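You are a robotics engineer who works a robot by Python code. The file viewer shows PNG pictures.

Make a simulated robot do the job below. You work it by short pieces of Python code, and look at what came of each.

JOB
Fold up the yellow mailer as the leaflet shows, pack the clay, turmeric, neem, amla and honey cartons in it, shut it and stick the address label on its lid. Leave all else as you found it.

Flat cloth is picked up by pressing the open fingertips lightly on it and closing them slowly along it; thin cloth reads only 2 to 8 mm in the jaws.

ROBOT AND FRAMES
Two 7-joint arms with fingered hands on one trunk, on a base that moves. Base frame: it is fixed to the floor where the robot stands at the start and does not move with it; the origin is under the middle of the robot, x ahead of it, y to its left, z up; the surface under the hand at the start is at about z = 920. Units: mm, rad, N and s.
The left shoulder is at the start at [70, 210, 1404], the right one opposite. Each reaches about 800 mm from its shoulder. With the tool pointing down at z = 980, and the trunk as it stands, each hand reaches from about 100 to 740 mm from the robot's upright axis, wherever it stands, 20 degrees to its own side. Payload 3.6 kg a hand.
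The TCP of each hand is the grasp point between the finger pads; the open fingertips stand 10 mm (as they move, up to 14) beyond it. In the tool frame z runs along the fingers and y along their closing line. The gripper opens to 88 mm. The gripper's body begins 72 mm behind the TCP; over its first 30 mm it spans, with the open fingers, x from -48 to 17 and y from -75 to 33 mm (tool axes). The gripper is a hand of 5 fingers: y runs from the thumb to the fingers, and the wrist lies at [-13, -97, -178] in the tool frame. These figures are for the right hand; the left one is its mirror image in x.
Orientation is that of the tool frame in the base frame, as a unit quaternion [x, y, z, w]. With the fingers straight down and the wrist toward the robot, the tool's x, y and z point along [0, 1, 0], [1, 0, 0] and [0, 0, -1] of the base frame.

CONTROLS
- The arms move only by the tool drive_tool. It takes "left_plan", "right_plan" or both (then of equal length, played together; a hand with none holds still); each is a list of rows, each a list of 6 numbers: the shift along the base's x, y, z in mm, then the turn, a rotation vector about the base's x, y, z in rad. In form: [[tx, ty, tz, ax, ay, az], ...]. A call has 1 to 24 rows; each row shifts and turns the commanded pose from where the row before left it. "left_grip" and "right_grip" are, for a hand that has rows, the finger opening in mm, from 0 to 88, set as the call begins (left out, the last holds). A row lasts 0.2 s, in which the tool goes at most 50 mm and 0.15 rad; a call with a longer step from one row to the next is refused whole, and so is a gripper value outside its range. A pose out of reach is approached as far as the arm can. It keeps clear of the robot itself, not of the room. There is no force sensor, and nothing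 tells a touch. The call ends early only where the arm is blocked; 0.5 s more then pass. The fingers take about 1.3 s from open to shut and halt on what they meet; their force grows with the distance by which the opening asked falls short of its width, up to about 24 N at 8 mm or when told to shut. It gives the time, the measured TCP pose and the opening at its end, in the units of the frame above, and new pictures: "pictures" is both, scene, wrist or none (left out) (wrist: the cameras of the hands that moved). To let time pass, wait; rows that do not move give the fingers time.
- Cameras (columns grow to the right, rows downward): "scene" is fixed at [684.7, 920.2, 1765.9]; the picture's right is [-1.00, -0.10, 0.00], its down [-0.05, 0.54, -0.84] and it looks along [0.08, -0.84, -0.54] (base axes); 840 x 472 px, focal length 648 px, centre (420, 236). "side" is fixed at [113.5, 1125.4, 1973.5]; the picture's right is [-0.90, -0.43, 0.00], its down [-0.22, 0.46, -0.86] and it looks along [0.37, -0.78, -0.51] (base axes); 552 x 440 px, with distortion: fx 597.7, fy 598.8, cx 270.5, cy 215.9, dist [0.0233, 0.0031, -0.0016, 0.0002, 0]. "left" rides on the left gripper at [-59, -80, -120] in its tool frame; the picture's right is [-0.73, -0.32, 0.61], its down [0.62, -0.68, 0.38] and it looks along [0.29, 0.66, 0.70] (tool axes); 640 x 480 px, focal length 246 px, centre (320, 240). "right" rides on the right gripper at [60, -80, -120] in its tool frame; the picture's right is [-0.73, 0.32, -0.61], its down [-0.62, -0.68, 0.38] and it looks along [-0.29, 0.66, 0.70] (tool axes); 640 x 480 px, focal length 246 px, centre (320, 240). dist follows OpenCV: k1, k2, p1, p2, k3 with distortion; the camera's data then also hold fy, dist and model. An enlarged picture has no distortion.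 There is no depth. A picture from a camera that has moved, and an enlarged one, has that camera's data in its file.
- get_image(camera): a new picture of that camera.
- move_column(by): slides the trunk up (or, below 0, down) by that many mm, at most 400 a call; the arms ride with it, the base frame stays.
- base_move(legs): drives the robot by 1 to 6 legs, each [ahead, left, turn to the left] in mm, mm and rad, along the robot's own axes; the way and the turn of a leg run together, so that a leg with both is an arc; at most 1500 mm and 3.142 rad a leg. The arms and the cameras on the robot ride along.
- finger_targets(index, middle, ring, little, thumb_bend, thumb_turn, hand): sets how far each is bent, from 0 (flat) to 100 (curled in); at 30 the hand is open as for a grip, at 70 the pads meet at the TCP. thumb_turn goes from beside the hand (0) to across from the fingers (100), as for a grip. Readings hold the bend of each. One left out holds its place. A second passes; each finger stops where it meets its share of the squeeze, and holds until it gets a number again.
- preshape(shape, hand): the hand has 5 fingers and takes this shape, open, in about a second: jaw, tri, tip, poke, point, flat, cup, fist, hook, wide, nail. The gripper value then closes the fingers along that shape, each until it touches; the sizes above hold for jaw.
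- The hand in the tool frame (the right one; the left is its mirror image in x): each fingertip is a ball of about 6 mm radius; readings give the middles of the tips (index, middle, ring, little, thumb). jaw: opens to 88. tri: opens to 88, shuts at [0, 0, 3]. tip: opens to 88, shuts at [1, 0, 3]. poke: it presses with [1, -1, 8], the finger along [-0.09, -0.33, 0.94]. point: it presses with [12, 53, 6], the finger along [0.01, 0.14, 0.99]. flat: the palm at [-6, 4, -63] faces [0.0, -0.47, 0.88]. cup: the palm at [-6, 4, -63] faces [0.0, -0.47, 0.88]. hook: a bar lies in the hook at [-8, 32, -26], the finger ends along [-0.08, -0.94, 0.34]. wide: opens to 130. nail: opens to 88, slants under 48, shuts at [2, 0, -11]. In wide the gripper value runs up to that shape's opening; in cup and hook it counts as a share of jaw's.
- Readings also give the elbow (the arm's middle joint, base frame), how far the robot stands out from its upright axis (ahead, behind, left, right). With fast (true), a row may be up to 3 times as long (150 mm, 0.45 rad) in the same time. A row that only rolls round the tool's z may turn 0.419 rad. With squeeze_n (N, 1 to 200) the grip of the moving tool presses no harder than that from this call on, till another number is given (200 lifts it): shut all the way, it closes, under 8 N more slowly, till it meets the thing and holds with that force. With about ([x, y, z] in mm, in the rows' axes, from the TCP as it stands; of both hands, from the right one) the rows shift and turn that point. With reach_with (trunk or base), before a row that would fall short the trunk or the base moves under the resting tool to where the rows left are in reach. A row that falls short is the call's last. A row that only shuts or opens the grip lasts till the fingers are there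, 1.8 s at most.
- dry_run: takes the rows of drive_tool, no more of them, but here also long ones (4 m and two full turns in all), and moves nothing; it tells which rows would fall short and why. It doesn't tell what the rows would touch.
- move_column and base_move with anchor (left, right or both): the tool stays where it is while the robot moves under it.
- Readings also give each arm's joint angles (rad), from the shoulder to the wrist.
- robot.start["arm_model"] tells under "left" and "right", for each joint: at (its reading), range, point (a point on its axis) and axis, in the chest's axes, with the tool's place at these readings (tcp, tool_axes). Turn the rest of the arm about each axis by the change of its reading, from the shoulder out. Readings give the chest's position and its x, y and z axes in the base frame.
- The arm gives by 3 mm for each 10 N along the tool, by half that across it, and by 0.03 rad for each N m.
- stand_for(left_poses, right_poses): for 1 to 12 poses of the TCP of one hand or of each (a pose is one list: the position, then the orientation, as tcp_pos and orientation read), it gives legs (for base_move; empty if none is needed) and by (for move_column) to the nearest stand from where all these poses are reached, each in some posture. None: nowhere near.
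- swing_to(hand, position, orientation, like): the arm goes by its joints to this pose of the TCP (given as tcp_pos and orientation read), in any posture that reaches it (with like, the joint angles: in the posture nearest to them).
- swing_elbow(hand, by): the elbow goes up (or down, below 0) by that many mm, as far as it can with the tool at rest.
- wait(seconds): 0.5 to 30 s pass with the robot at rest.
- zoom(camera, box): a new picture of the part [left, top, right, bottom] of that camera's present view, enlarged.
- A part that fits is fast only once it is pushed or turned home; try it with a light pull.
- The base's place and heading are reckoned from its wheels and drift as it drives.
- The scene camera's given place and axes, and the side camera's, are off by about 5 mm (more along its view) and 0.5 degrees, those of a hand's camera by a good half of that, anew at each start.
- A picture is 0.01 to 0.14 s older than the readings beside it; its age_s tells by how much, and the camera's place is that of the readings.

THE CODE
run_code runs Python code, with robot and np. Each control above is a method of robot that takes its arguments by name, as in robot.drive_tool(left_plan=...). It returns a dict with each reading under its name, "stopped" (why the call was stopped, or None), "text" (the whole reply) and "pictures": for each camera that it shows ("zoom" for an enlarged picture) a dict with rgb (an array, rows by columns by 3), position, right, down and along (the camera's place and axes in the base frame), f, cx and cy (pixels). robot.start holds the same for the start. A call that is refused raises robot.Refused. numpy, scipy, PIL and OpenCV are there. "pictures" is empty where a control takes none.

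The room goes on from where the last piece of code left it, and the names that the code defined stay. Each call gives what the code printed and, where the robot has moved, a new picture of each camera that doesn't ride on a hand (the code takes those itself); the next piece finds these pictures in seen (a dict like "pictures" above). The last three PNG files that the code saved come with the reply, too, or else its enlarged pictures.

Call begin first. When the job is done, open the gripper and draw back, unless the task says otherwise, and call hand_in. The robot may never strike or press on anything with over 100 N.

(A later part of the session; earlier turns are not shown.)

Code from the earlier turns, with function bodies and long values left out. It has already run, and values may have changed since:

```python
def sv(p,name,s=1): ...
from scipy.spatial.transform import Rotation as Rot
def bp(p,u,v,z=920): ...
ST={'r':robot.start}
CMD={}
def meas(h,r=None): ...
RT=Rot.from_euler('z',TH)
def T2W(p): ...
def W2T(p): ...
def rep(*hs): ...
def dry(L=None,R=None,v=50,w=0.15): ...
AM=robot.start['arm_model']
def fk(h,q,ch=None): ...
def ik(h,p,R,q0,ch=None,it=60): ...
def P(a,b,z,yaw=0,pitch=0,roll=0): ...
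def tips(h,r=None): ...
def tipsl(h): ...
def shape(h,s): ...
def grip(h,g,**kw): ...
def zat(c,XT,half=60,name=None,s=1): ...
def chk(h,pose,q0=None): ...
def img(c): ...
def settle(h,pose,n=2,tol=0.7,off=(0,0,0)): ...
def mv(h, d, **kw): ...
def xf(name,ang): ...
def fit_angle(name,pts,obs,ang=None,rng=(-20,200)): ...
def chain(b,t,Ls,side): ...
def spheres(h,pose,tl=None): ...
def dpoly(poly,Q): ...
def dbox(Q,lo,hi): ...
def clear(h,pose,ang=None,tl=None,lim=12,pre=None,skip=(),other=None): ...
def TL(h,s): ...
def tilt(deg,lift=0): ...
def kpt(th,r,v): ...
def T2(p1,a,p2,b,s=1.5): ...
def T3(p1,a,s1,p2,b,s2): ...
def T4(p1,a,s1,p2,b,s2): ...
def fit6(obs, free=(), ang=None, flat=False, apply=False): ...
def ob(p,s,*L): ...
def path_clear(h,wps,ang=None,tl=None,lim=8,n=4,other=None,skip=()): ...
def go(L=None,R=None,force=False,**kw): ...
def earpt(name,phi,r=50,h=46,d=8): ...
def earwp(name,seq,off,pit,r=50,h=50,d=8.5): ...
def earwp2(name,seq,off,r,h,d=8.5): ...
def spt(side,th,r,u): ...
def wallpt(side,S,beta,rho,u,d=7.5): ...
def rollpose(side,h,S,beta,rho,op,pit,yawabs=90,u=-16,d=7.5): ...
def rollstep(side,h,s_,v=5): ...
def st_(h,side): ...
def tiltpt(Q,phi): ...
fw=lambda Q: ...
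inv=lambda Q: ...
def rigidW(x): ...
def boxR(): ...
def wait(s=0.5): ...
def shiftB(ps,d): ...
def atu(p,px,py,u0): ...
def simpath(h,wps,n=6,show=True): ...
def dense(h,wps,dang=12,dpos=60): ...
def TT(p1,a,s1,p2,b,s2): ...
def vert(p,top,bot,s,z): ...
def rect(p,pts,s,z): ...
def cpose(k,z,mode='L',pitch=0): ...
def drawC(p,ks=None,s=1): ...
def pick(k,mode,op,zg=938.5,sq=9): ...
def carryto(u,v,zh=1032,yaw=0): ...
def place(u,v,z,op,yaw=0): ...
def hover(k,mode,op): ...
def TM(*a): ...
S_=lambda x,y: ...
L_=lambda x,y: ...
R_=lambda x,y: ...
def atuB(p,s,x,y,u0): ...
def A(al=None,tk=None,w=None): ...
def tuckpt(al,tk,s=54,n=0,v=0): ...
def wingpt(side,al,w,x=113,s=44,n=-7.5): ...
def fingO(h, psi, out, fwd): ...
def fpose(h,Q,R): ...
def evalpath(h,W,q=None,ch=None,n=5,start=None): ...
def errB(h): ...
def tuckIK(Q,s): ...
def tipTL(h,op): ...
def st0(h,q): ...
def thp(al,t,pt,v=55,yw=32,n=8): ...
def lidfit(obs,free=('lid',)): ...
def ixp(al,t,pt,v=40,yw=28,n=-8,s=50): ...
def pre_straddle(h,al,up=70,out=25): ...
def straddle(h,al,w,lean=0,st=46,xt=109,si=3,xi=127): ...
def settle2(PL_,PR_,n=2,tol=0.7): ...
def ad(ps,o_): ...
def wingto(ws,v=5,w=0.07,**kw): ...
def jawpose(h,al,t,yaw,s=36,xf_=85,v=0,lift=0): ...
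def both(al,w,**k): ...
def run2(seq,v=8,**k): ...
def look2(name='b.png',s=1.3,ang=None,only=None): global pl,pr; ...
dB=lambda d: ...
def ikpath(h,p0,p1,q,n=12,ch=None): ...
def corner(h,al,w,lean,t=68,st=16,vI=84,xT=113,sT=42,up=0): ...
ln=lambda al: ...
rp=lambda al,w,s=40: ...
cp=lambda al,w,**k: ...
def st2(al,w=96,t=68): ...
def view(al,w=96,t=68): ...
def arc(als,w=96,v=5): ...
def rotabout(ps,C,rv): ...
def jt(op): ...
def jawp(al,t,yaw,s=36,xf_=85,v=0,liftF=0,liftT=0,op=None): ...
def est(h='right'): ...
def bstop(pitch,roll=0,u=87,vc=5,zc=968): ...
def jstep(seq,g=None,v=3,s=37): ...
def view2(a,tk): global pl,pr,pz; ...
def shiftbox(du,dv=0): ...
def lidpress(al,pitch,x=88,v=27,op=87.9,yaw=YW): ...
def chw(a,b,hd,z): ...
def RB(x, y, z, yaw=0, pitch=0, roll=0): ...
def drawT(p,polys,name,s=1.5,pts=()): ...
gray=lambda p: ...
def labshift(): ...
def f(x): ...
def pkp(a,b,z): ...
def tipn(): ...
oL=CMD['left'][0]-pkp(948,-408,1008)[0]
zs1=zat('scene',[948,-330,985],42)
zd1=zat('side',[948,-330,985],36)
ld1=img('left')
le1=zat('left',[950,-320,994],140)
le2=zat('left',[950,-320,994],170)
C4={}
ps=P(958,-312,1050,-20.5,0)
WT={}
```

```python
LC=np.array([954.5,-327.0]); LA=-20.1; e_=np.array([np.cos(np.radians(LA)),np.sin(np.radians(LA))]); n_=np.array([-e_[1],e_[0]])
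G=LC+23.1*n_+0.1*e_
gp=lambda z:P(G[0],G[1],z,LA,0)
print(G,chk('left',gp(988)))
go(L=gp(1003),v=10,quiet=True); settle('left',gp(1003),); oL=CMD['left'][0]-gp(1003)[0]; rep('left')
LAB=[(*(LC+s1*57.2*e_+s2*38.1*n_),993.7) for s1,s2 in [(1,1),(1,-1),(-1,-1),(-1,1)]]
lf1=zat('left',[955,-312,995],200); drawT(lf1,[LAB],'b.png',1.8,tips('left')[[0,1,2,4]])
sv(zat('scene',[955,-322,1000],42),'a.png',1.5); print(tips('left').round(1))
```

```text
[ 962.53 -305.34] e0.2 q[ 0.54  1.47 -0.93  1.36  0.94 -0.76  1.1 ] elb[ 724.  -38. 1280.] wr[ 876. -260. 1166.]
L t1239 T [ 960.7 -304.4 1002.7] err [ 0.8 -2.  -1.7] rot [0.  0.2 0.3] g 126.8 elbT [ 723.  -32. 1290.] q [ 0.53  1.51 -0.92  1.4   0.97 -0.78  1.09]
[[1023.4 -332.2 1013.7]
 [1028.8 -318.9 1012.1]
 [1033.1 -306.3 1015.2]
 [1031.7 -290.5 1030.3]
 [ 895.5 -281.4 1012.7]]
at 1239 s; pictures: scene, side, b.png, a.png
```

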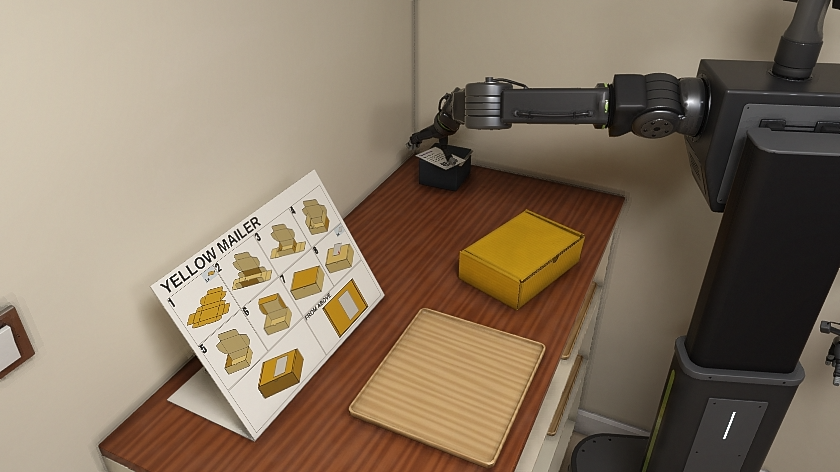

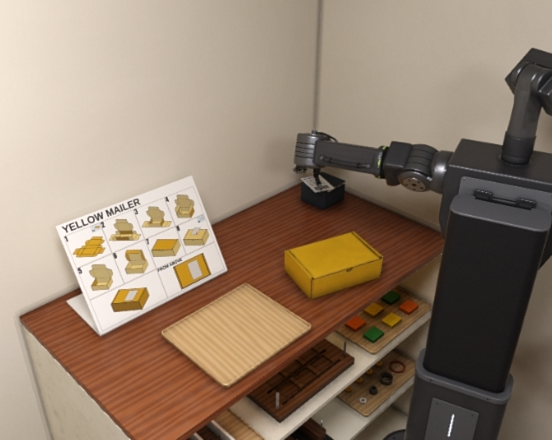

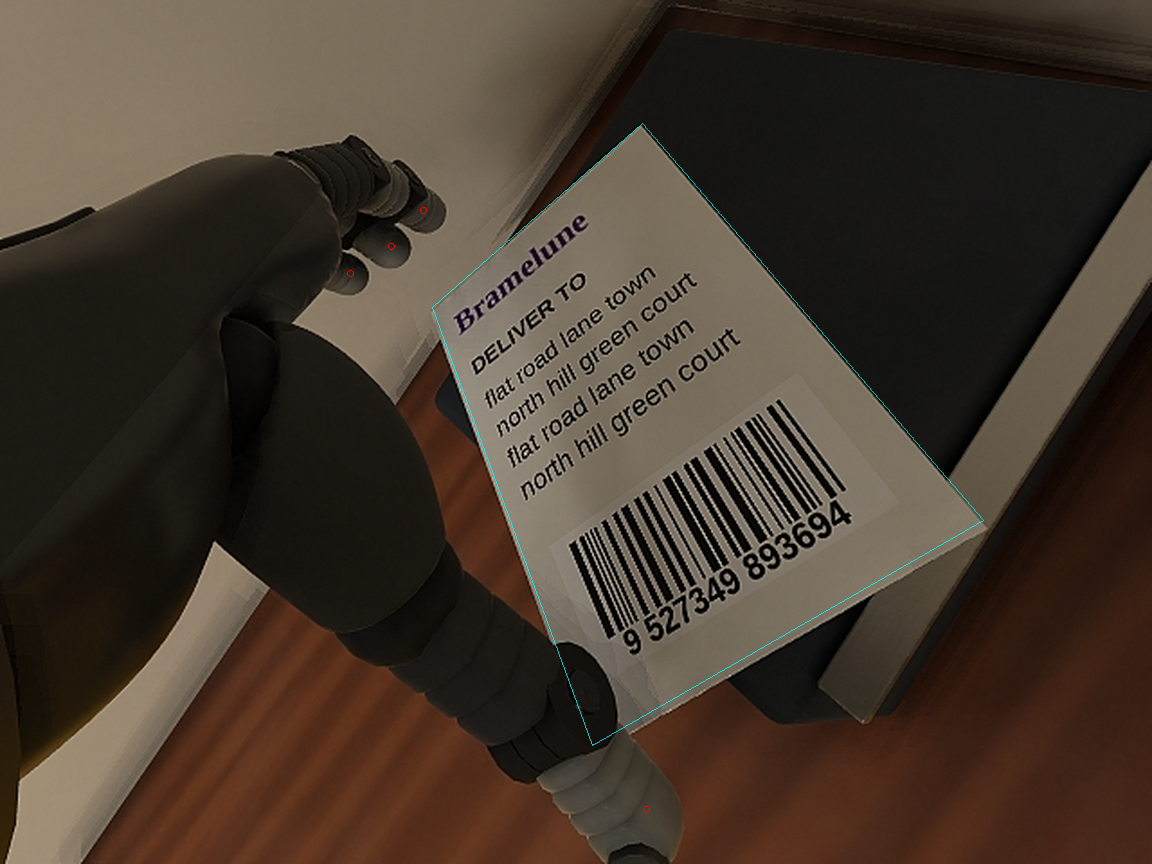

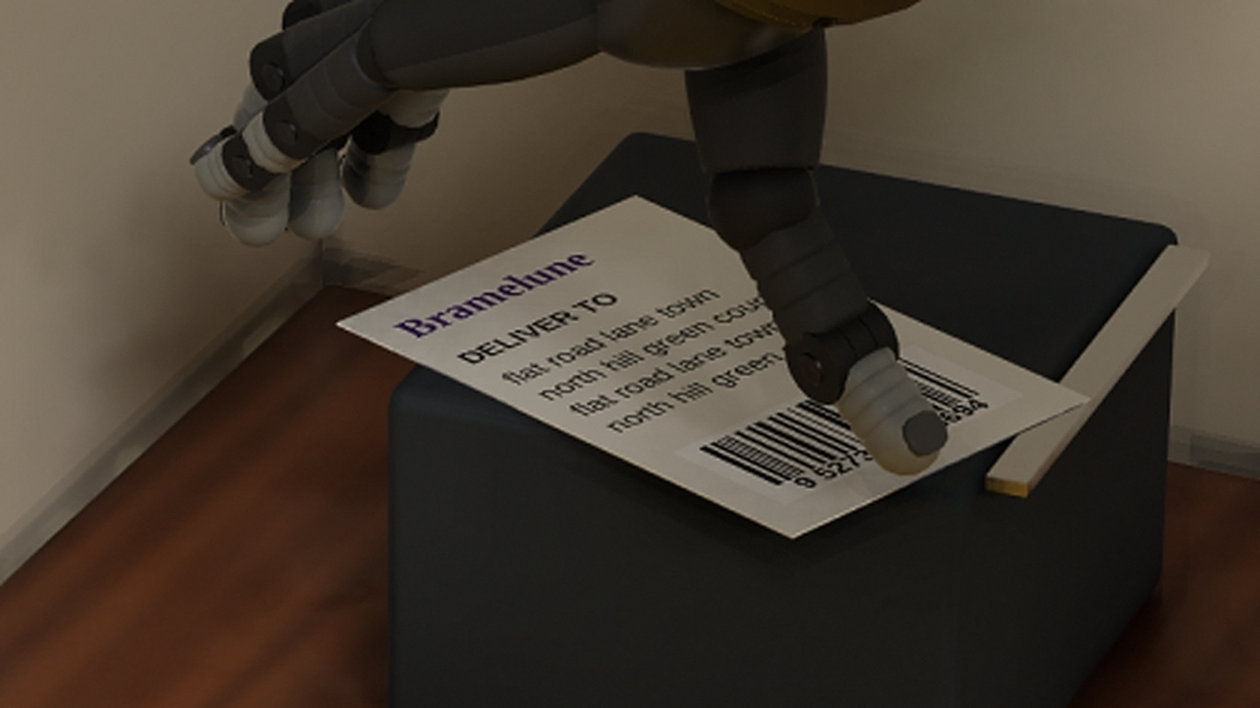

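```python
G=G-0.5*e_
go(L=ad(gp(988),oL+T2W([1.2,-0.6,0])),v=5,quiet=True); rep('left')
e=gp(988)[0]-meas('left')[0]; print(W2T(e).round(1))
grip('left',120,squeeze_n=2.5); wait(0.5); print(tips('left').round(1),W2T(meas('left')[0]).round(1),G)
lf1=zat('left',[955,-312,995],220); drawT(lf1,[LAB],'b.png',1.8,tips('left')[[0,1,2,4]])
sv(zat('scene',[955,-322,1000],42),'a.png',1.5)
```

```text
L t1241 T [ 961.5 -305.6  987.1] err [ 0.8 -2.7 -2.3] rot [0.  0.2 0.3] g 126.8 elbT [ 720.  -39. 1280.] q [ 0.52  1.48 -0.92  1.36  0.95 -0.75  1.1 ]
[0.6 0.4 0.9]
[[1020.7 -332.8  995.4]
 [1026.1 -319.4  994.1]
 [1032.1 -306.6  996.7]
 [1032.4 -292.  1014.9]
 [ 899.7 -283.3  995.7]] [ 961.4 -305.8  987.3] [ 962.06 -305.17]
at 1243 s; pictures: scene, side, b.png, a.png
```

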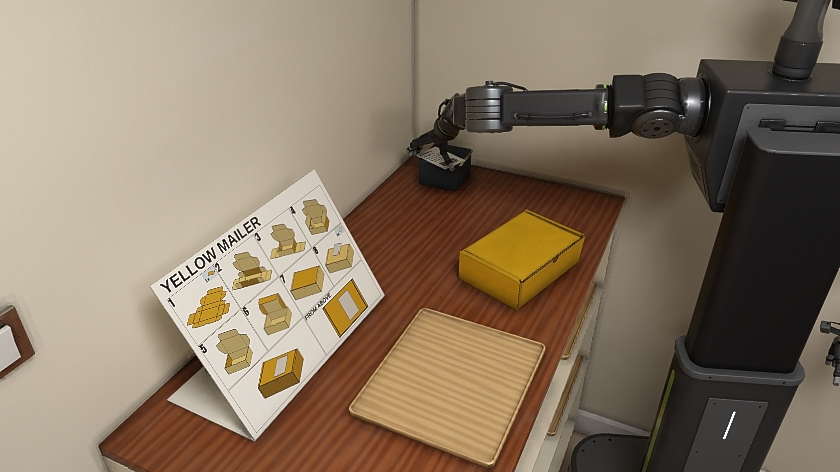

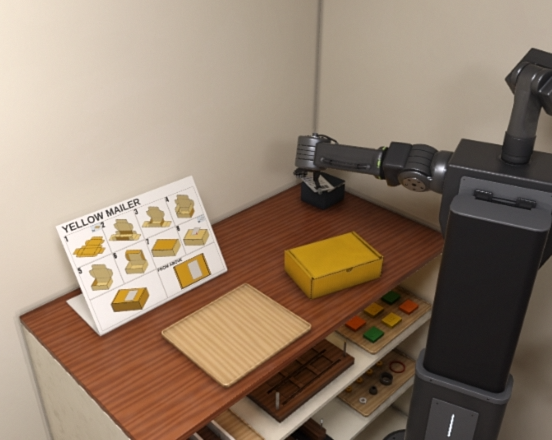

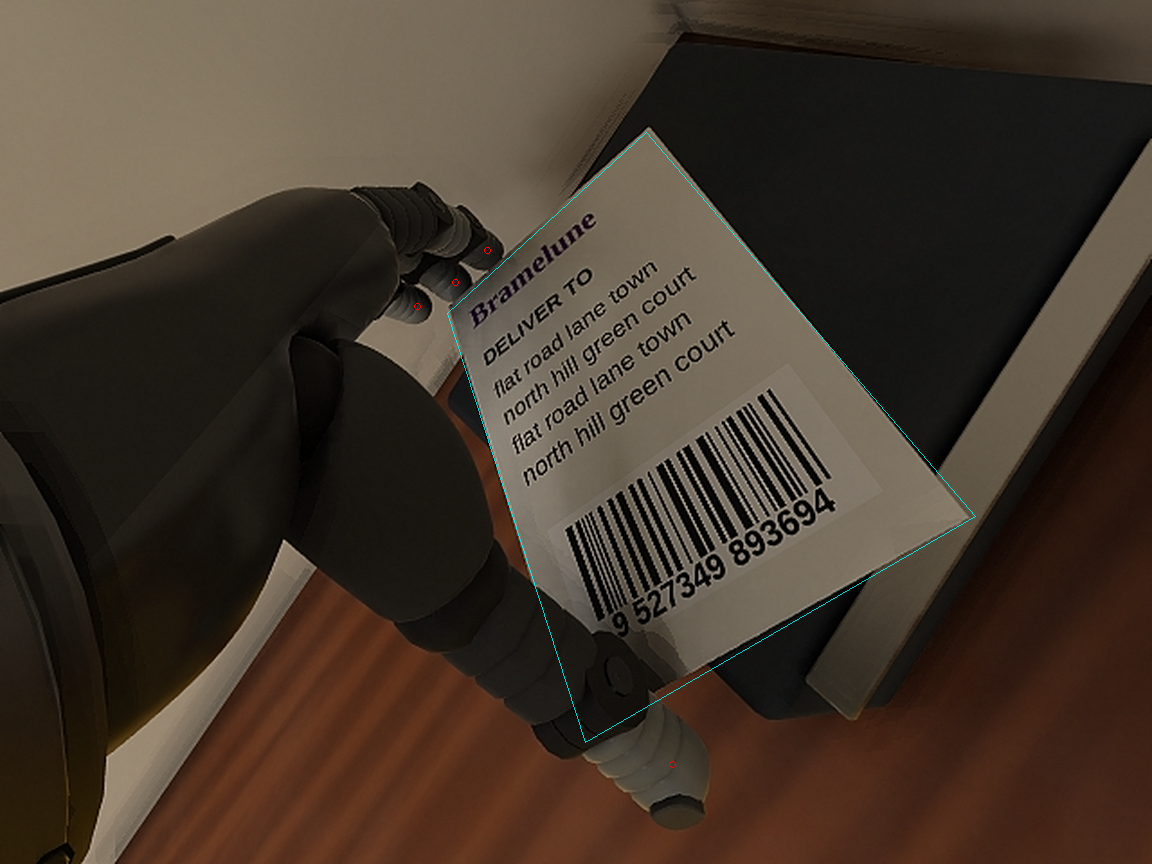

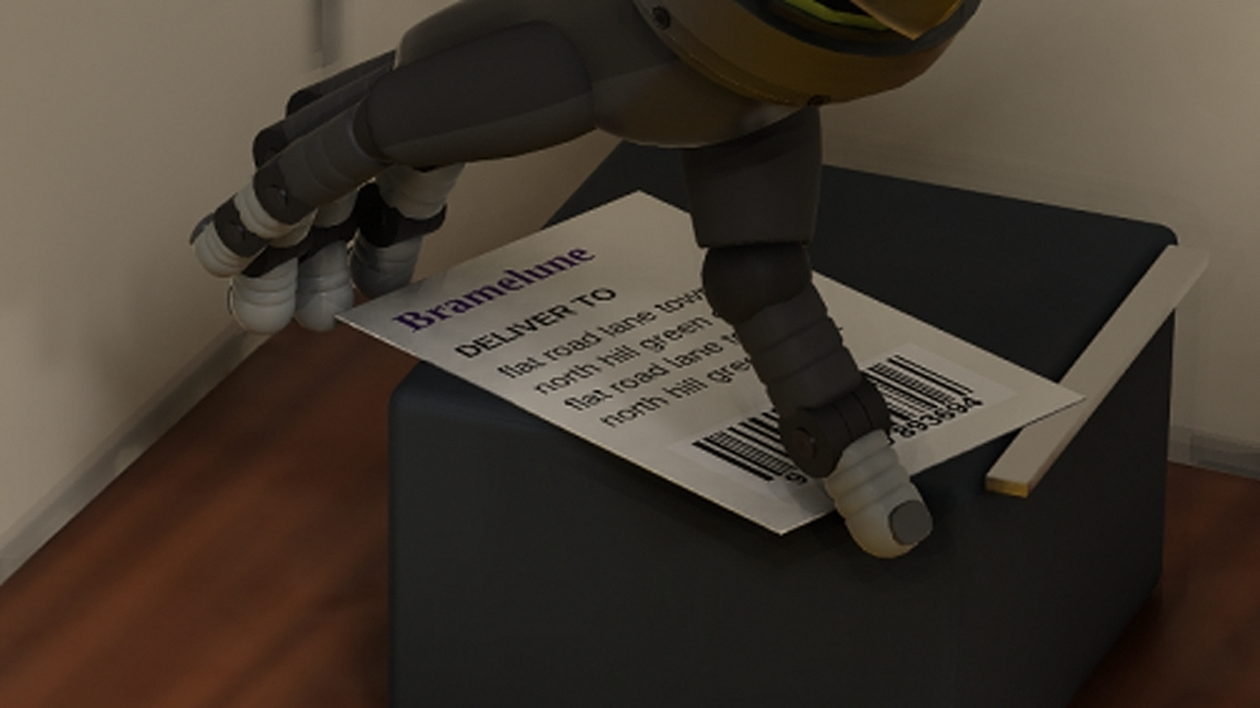

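```python
r=grip('left',110,squeeze_n=2.5); print(r['t'],r['left_grip_width'],tipsl('left').round(1).tolist())
mv('left',[0,0,13],v=2.5); print(ST['r']['left_grip_width'],tipsl('left').round(1).tolist(),ST['r']['left_bend'])
lf2=zat('left',[955,-312,1005],220); sv(lf2,'b.png',1.8)
sv(zat('scene',[955,-322,1000],42),'a.png',1.5)
```

```text
1243.7 112.4 [[-4.7, 61.5, -6.5], [8.7, 62.1, -5.1], [22.7, 57.1, -4.2], [35.9, 54.9, -19.7], [-0.2, -62.3, -6.3]]
L t1245 T [ 962.2 -305.7 1000.6] err [ 1.5 -2.8 -1.8] rot [0.  0.2 0.3] g 110.2 elbT [ 718.  -34. 1288.] q [ 0.53  1.5  -0.91  1.38  0.97 -0.78  1.08]
110.2 [[-5.1, 60.5, -5.1], [8.5, 60.9, -3.8], [22.3, 60.8, -5.4], [36.8, 58.1, -25.3], [0.1, -61.5, -5.1]] [23.0, 23.0, 21.0, 13.0, 0.0, 100.0]
at 1245 s; pictures: scene, side, b.png, a.png
```

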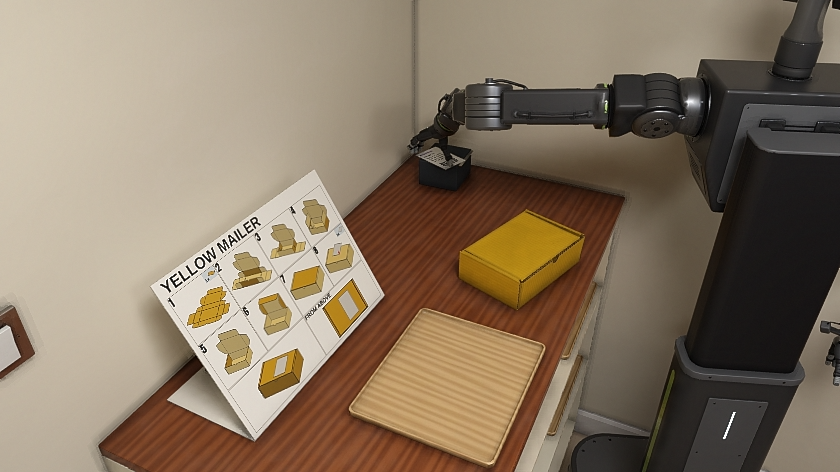

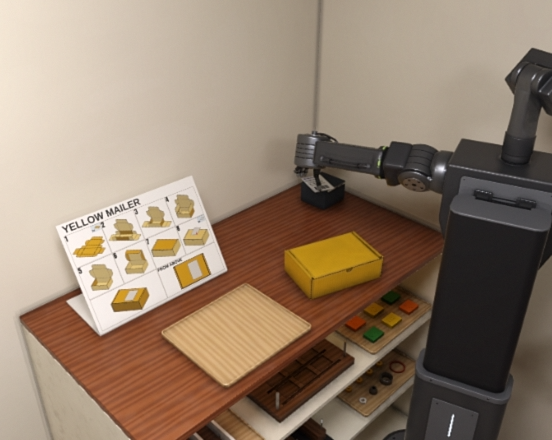

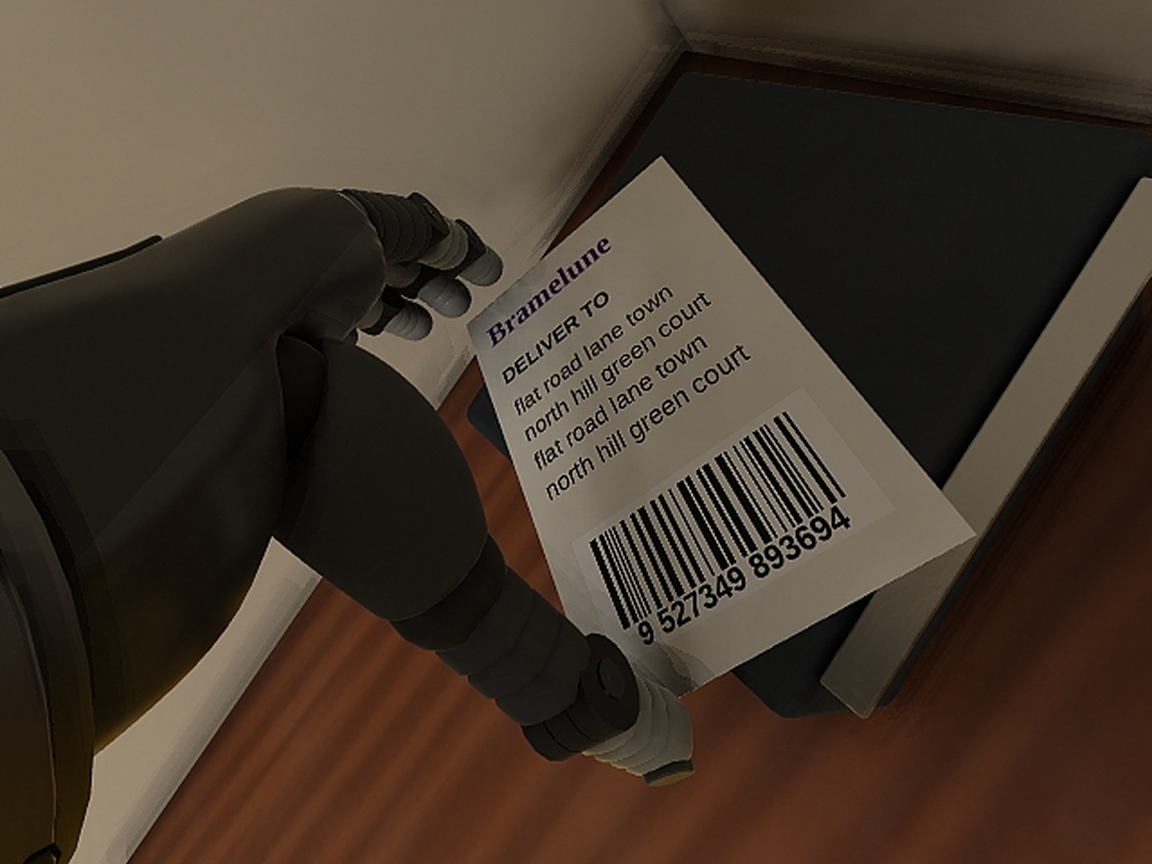

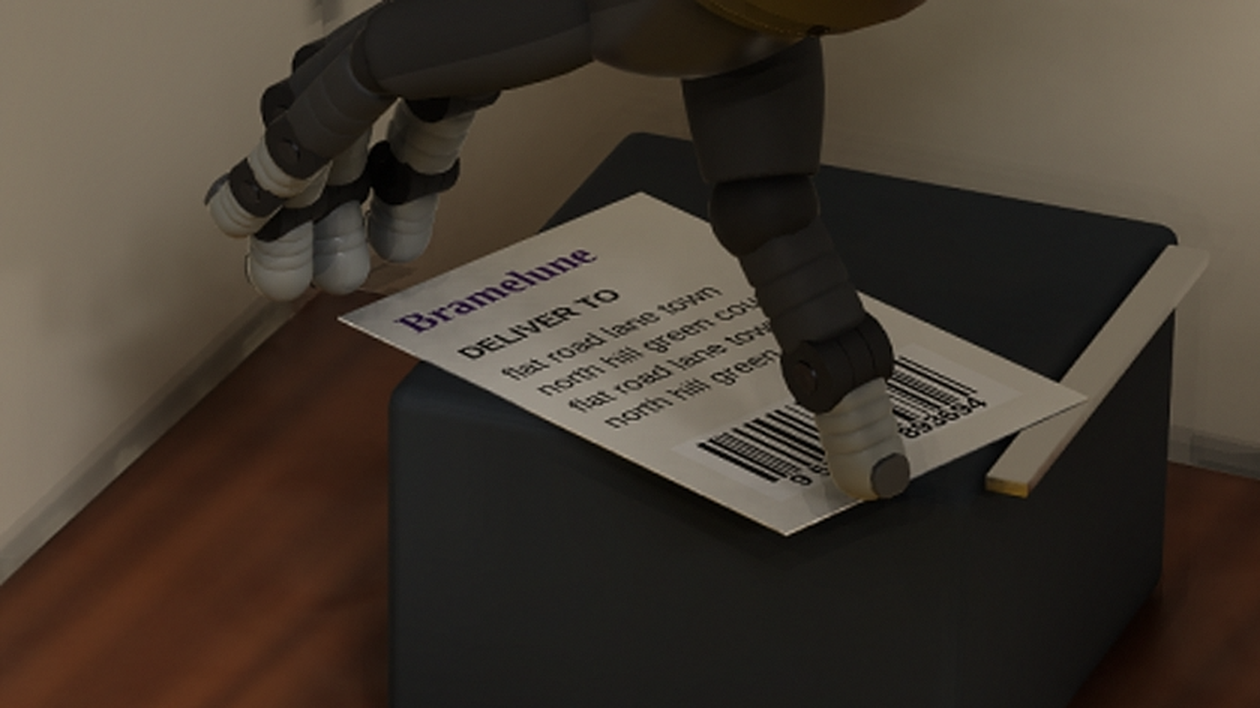

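```python
go(L=gp(1060),v=12,quiet=True)
lg1=zat('left',[950,-315,994],150); sv(lg1,'a.png',1.6)
def UP(psi,pitch=0,roll=0):   # palm up, fingers level along psi (table frame); pitch>0 = nose down
    z=np.array([1.,0,0]); y=np.array([0,0,-1.]); M=Rot.from_matrix(np.c_[np.cross(y,z),y,z])
    return RT*Rot.from_euler('z',psi,degrees=True)*Rot.from_euler('y',pitch,degrees=True)*Rot.from_euler('x',roll,degrees=True)*M
q0=np.array(ST['r']['left_joint angles']); lo,hi=np.array(AM['left']['range']).T
rng=np.random.default_rng(0)
for psi in (-35,-50,-65):
    R_=UP(psi); ps=(T2W([917.6,-284.2,993.4])-R_.apply([0,0,3]),R_); sols=[]
    for k in range(40):
        q,e,pts=ik('left',ps[0],ps[1],lo+(hi-lo)*rng.random(7),it=120)
        if e<1: sols.append((min((q-lo).min(),(hi-q).min()),q,W2T(pts[3]),W2T(pts[5])))
    sols.sort(key=lambda s:-s[0]); print(psi,clear('left',ps,None,tipTL('left',24),lim=25))
    for s in sols[:6]: print('   m%.2f'%s[0],s[1].round(2),s[2].round(0),s[3].round(0))
```

```text
-35 printer:idxT=13
   m0.67 [ 1.06  1.63 -1.89  1.81 -0.15 -0.65 -1.04] [ 715.    2. 1306.] [ 762. -191. 1090.]
   m0.50 [-0.66  0.95  0.38  1.81  0.22 -0.68 -2.1 ] [ 637.   62. 1167.] [ 762. -191. 1090.]
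   m0.39 [ 1.36  1.65 -2.18  1.81 -0.13 -0.65 -1.08] [ 713.    6. 1301.] [ 762. -191. 1090.]
   m0.33 [ 0.13  0.06  1.02  1.81  0.31 -1.08  2.67] [ 483. -141. 1018.] [ 762. -191. 1090.]
   m0.33 [ 0.13  0.06  1.01  1.81  0.31 -1.08  2.67] [ 483. -139. 1018.] [ 762. -191. 1090.]
   m0.32 [-0.83  1.18  0.33  1.81  0.09 -0.64 -1.69] [ 674.   54. 1225.] [ 762. -191. 1090.]
-50 printer:idxT=13
   m0.79 [-0.21  1.73 -0.83  1.72 -0.75 -0.47 -0.45] [ 721.  -20. 1341.] [ 792. -154. 1090.]
   m0.55 [ 1.16  1.7  -2.02  1.72 -0.56 -0.35 -0.83] [ 708.   19. 1311.] [ 792. -154. 1090.]
   m0.52 [-0.62  0.8   0.55  1.72 -2.34  0.55  0.17] [ 608.   69. 1139.] [ 792. -154. 1090.]
   m0.52 [ 1.2   1.7  -2.05  1.72 -0.56 -0.35 -0.84] [ 707.   20. 1310.] [ 792. -154. 1090.]
   m0.49 [-0.25  0.41  0.79  1.72 -2.36  0.92 -0.37] [ 541.   -9. 1048.] [ 792. -154. 1090.]
   m0.45 [-0.21  0.37  0.83  1.72 -2.38  0.97 -0.43] [ 535.  -22. 1042.] [ 792. -154. 1090.]
-65 printer:idxT=13
   m0.88 [ 0.53  1.69 -1.5   1.57 -1.72 -0.32  0.23] [ 713.    6. 1324.] [ 830. -126. 1090.]
   m0.88 [ 0.49  1.69 -1.46  1.57 -1.71 -0.32  0.23] [ 714.    5. 1325.] [ 830. -126. 1090.]
   m0.86 [ 0.03  1.71 -1.07  1.57 -1.63 -0.39  0.21] [ 718.   -9. 1334.] [ 830. -126. 1090.]
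   m0.58 [-0.42  0.64  0.72  1.57 -1.87  0.83 -0.67] [ 586.   36. 1095.] [ 830. -126. 1090.]
   m0.54 [-0.61  0.83  0.61  1.57 -1.7   0.59 -0.59] [ 615.   66. 1144.] [ 830. -126. 1090.]
   m0.44 [ 1.27  1.71 -2.12  1.57 -1.9  -0.22  0.32] [ 705.   25. 1308.] [ 830. -125. 1090.]
at 1247 s; pictures: scene, side, a.png
```

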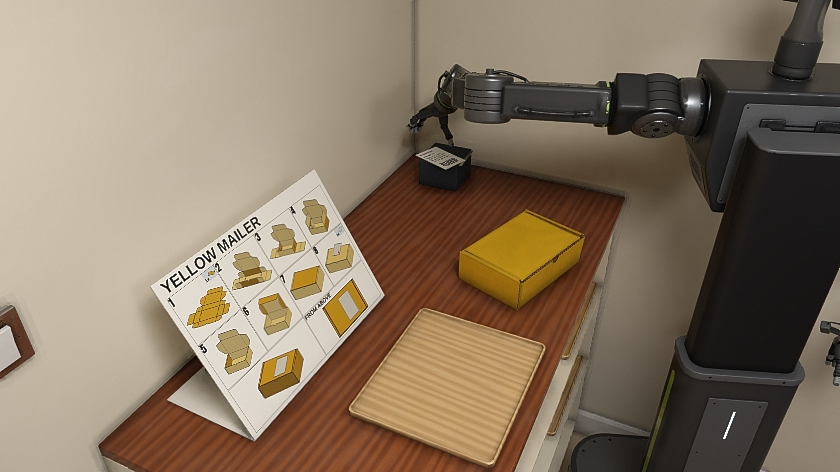

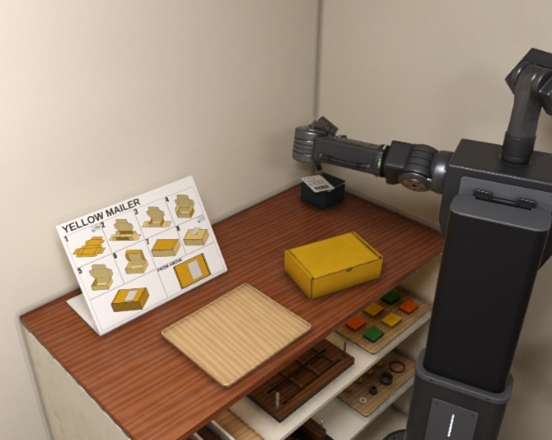

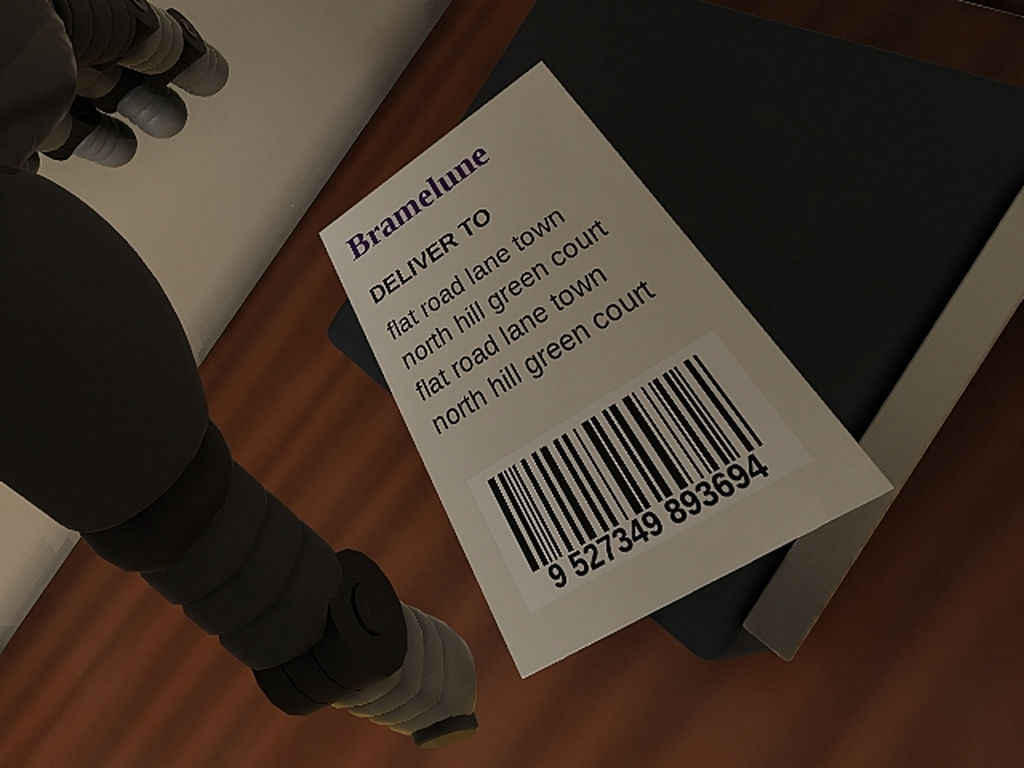

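```python
rr=rect(lg1,[(319,235),(542,61),(893,488),(523,679)],1.6,993.8); print(rr,[W2T(bp(lg1,x/1.6,y/1.6,993.8)).round(1)[:2].tolist() for x,y in [(319,235),(542,61),(893,488),(523,679)]])
shape('left','tip'); grip('left',0,squeeze_n=200); wait(0.5); print(tipsl('left').round(1).tolist()); grip('left',26); wait(0.5); TP=tipsl('left').copy(); print(TP.round(1).tolist())
PSI=-42; RU=UP(PSI)
def upp(a,b,z,R=None): R=RU if R is None else R; return (T2W([a,b,z])-R.apply([0,0,3]),R)
mid=P(900,-220,1090,-20,0)
qa,e,_=ikpath('left',CMD['left'],mid,np.array(ST['r']['left_joint angles']))
tgt=upp(880,-235,1075); qb,e,pts=ik('left',*tgt,np.array([0.4,1.65,-1.1,1.8,-0.3,-0.6,-0.9])); print(qa.round(2),qb.round(2),e)
WJ=[mid]
for s in np.linspace(0,1,13)[1:]:
    p_,R_,pts,_=fk('left',qa+(qb-qa)*s); WJ.append((p_,Rot.from_matrix(R_))); print(W2T(p_).round(0),clear('left',WJ[-1],None,TP,lim=50))
dry(L=WJ)
```

```text
{'c': array([ 954.1, -327.5]), 'L': np.float64(114.2), 'W': np.float64(76.3), 'ang': np.float64(-20.8)} [[1020.8, -311.8], [994.0, -383.7], [887.3, -342.7], [914.1, -271.7]]
[[-5.3, -14.6, -4.7], [7.9, -0.6, -42.9], [21.0, -5.9, -49.4], [30.2, -7.1, -55.3], [5.4, 7.0, -3.5]]
[[-1.8, 17.4, 2.9], [8.1, -2.4, -40.4], [20.9, -6.5, -46.7], [31.1, -6.4, -52.8], [-0.6, -19.1, 3.1]]
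[ 0.56  2.01 -1.09  1.89  1.06 -0.67  1.3 ] [ 0.35  2.01 -1.33  2.11 -0.44 -0.58 -0.68] 0.0030440719820702703
[ 904. -207. 1083.] 
[ 909. -196. 1078.] 
[ 914. -188. 1075.] 
[ 919. -182. 1074.] 
[ 923. -180. 1075.] 
[ 926. -180. 1076.] 
[ 926. -184. 1078.] 
[ 924. -191. 1079.] 
[ 918. -200. 1080.] 
[ 908. -211. 1080.] 
[ 895. -222. 1078.] 
[ 878. -233. 1075.] 
every row is in reach
left fingertips at the last pose, as now bent (base frame): [[748.0, -524.0, 1055.0], [720.0, -490.0, 1076.0], [705.0, -490.0, 1080.0], [694.0, -490.0, 1081.0], [747.0, -524.0, 1092.0]]
at 1254 s; pictures: scene, side
```

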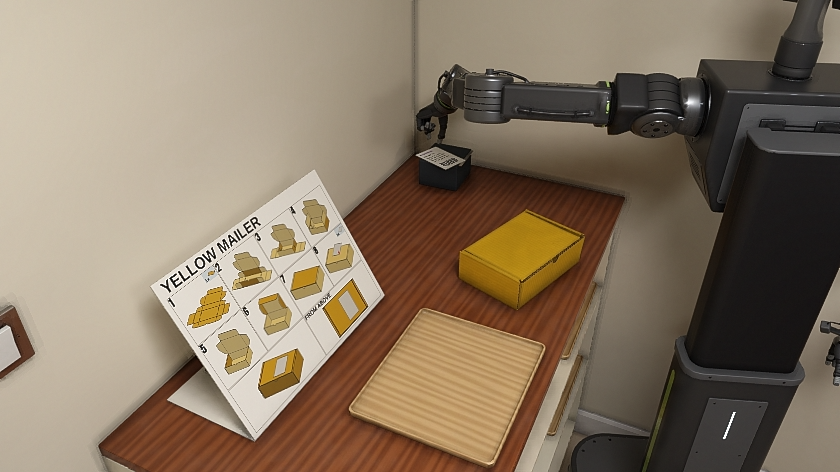

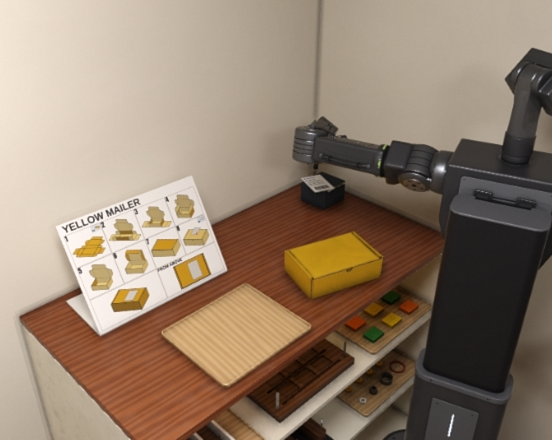

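```python
shape('left','tri'); grip('left',24); wait(0.5); TP=tipsl('left').copy(); print(TP.round(1).tolist())
PSI=-60; RU=UP(PSI)
LC=np.array([954.1,-327.5]); LA=-20.8; e_=np.array([np.cos(np.radians(LA)),np.sin(np.radians(LA))]); n_=np.array([-e_[1],e_[0]])
PP=LC+(-57.15+11.0)*e_+(38.1-11.5)*n_; hd=np.array([np.cos(np.radians(PSI)),np.sin(np.radians(PSI))])
pin=upp(*PP,993.6); print(PP,W2T(pin[0]+RU.apply(TP)).round(1).tolist())
pre=upp(*(PP-40*hd),993.6); hi_=upp(*(PP-55*hd),1060)
WJ2=WJ[:-2]+[hi_]; simpath('left',WJ2[-3:]+[pre,pin]); dry(L=WJ2+[pre])
go(L=WJ2,v=30); go(L=pre,v=15); settle('left',pre); oL=CMD['left'][0]-pre[0]; rep('left')
LAB=[(*(LC+s1*57.15*e_+s2*38.1*n_),993.8) for s1,s2 in [(1,1),(1,-1),(-1,-1),(-1,1)]]
lh1=zat('left',[920,-290,994],130); drawT(lh1,[LAB],'b.png',1.8,tips('left')[[0,1,4]])
sv(zat('scene',[925,-290,990],42),'a.png',1.5)
```

```text
[[-7.0, 17.4, 3.0], [7.2, 18.4, 3.0], [21.5, -6.2, -46.1], [31.1, -6.4, -52.8], [0.5, -18.9, 3.3]]
[ 920.4  -286.25] [[926.5, -282.7, 976.2], [914.2, -289.8, 975.2], [877.2, -254.5, 999.8], [865.6, -253.5, 1000.0], [920.1, -286.8, 1012.5]]
e0.1 [ 0.29  2.03 -1.2   2.06 -0.11 -0.61 -0.09] [ 687.   17. 1427.] [ 758. -140. 1191.]
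e0.1 [ 0.23  2.03 -1.2   2.08 -0.25 -0.61 -0.23] [ 689.   12. 1429.] [ 751. -135. 1184.]
e0.1 [ 0.45  1.97 -1.47  1.88 -1.38 -0.37 -0.01] [ 688.   35. 1401.] [ 792.  -88. 1157.]
e0.2 [ 0.43  1.76 -1.51  1.71 -1.35 -0.42 -0.07] [ 709.   14. 1344.] [ 799. -101. 1090.]
e0.2 [ 0.48  1.69 -1.43  1.61 -1.33 -0.31 -0.09] [ 714.    4. 1325.] [ 819. -136. 1091.]
every row is in reach
left fingertips at the last pose, as now bent (base frame): [[767.0, -545.0, 975.0], [754.0, -548.0, 974.0], [731.0, -502.0, 998.0], [720.0, -498.0, 999.0], [761.0, -547.0, 1011.0]]
L t1266 T [ 891.5 -237.3 1059.3] err [ 0.1 -1.3 -0.7] rot [ 0.   0.2 -0.1] g 23.5 elbT [ 691.   14. 1410.] q [ 0.27  1.98 -1.35  1.87 -1.39 -0.44  0.06]
L t1268 T [ 898.8 -251.1  991.2] err [-0.1 -2.1 -2.4] rot [ 0.   0.2 -0.3] g 23.5 elbT [ 709.    1. 1345.] q [ 0.25  1.76 -1.35  1.69 -1.36 -0.46 -0.02]
L t1269 T [ 899.6 -248.7  994.2] err [ 0.2 -2.7 -1.4] rot [0.  0.2 0.1] g 23.5 elbT [ 710.    4. 1348.] q [ 0.24  1.77 -1.36  1.7  -1.37 -0.46 -0.01]
at 1269 s; pictures: scene, side, b.png, a.png
```

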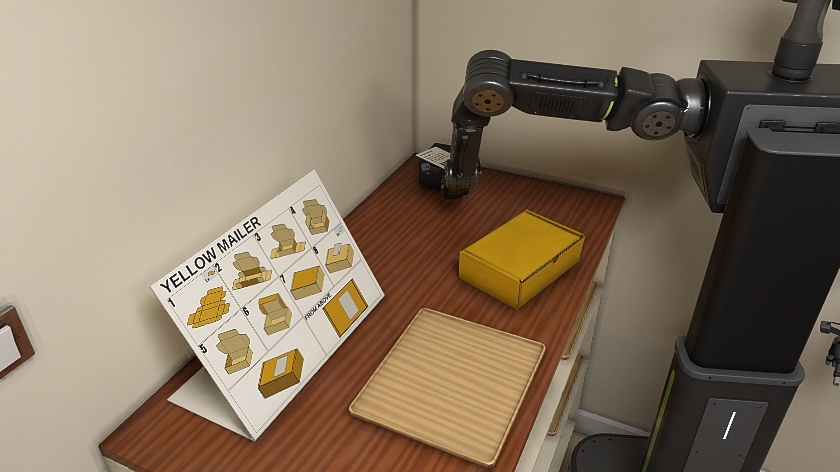

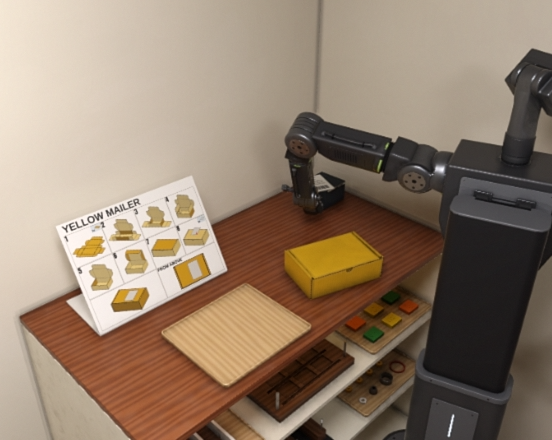

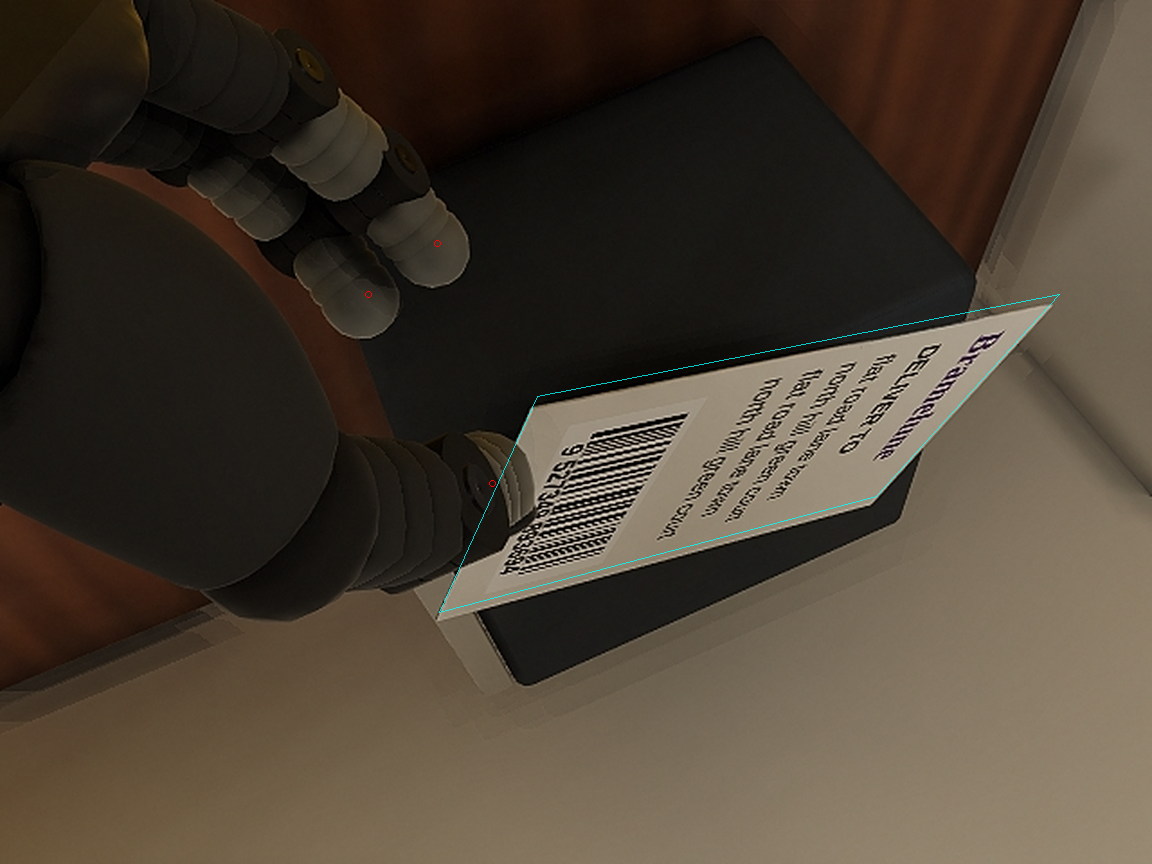

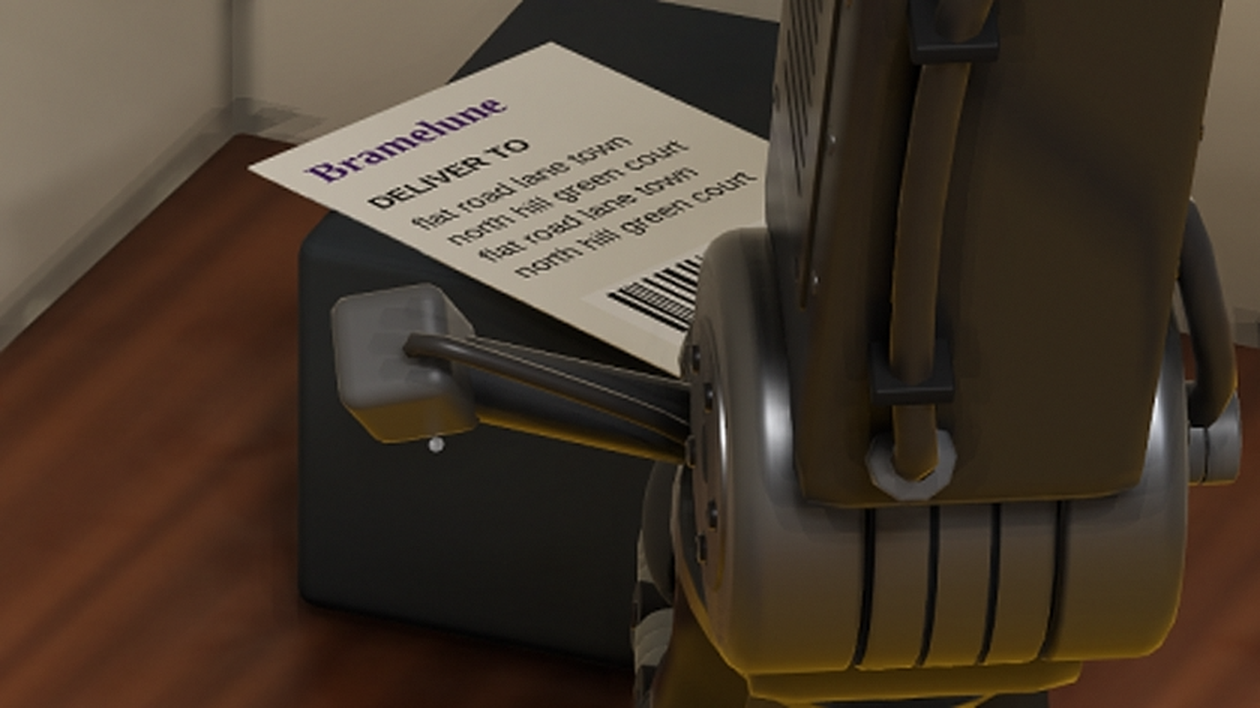

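```python
pin=upp(*PP,994.3)
go(L=ad(pin,oL),v=5); print(W2T(pin[0]-meas('left')[0]).round(1),tips('left')[[0,1,4]].round(1))
lh2=zat('left',[920,-290,994],70); drawT(lh2,[LAB],'b.png',1.8,tips('left')[[0,1,4]])
sv(zat('side',[925,-290,990],30),'a.png',1.8)
```

```text
L t1271 T [ 920.8 -282.6  994.8] err [ 1.4 -1.9 -1.5] rot [ 0.   0.2 -0.1] g 23.5 elbT [ 713.   -2. 1330.] q [ 0.28  1.7  -1.26  1.61 -1.38 -0.33 -0.01]
[-1.9 -1.  -0.5] [[ 928.3 -281.7  977.4]
 [ 916.  -288.8  976.4]
 [ 922.1 -285.7 1013.7]]
at 1271 s; pictures: scene, side, b.png, a.png
```

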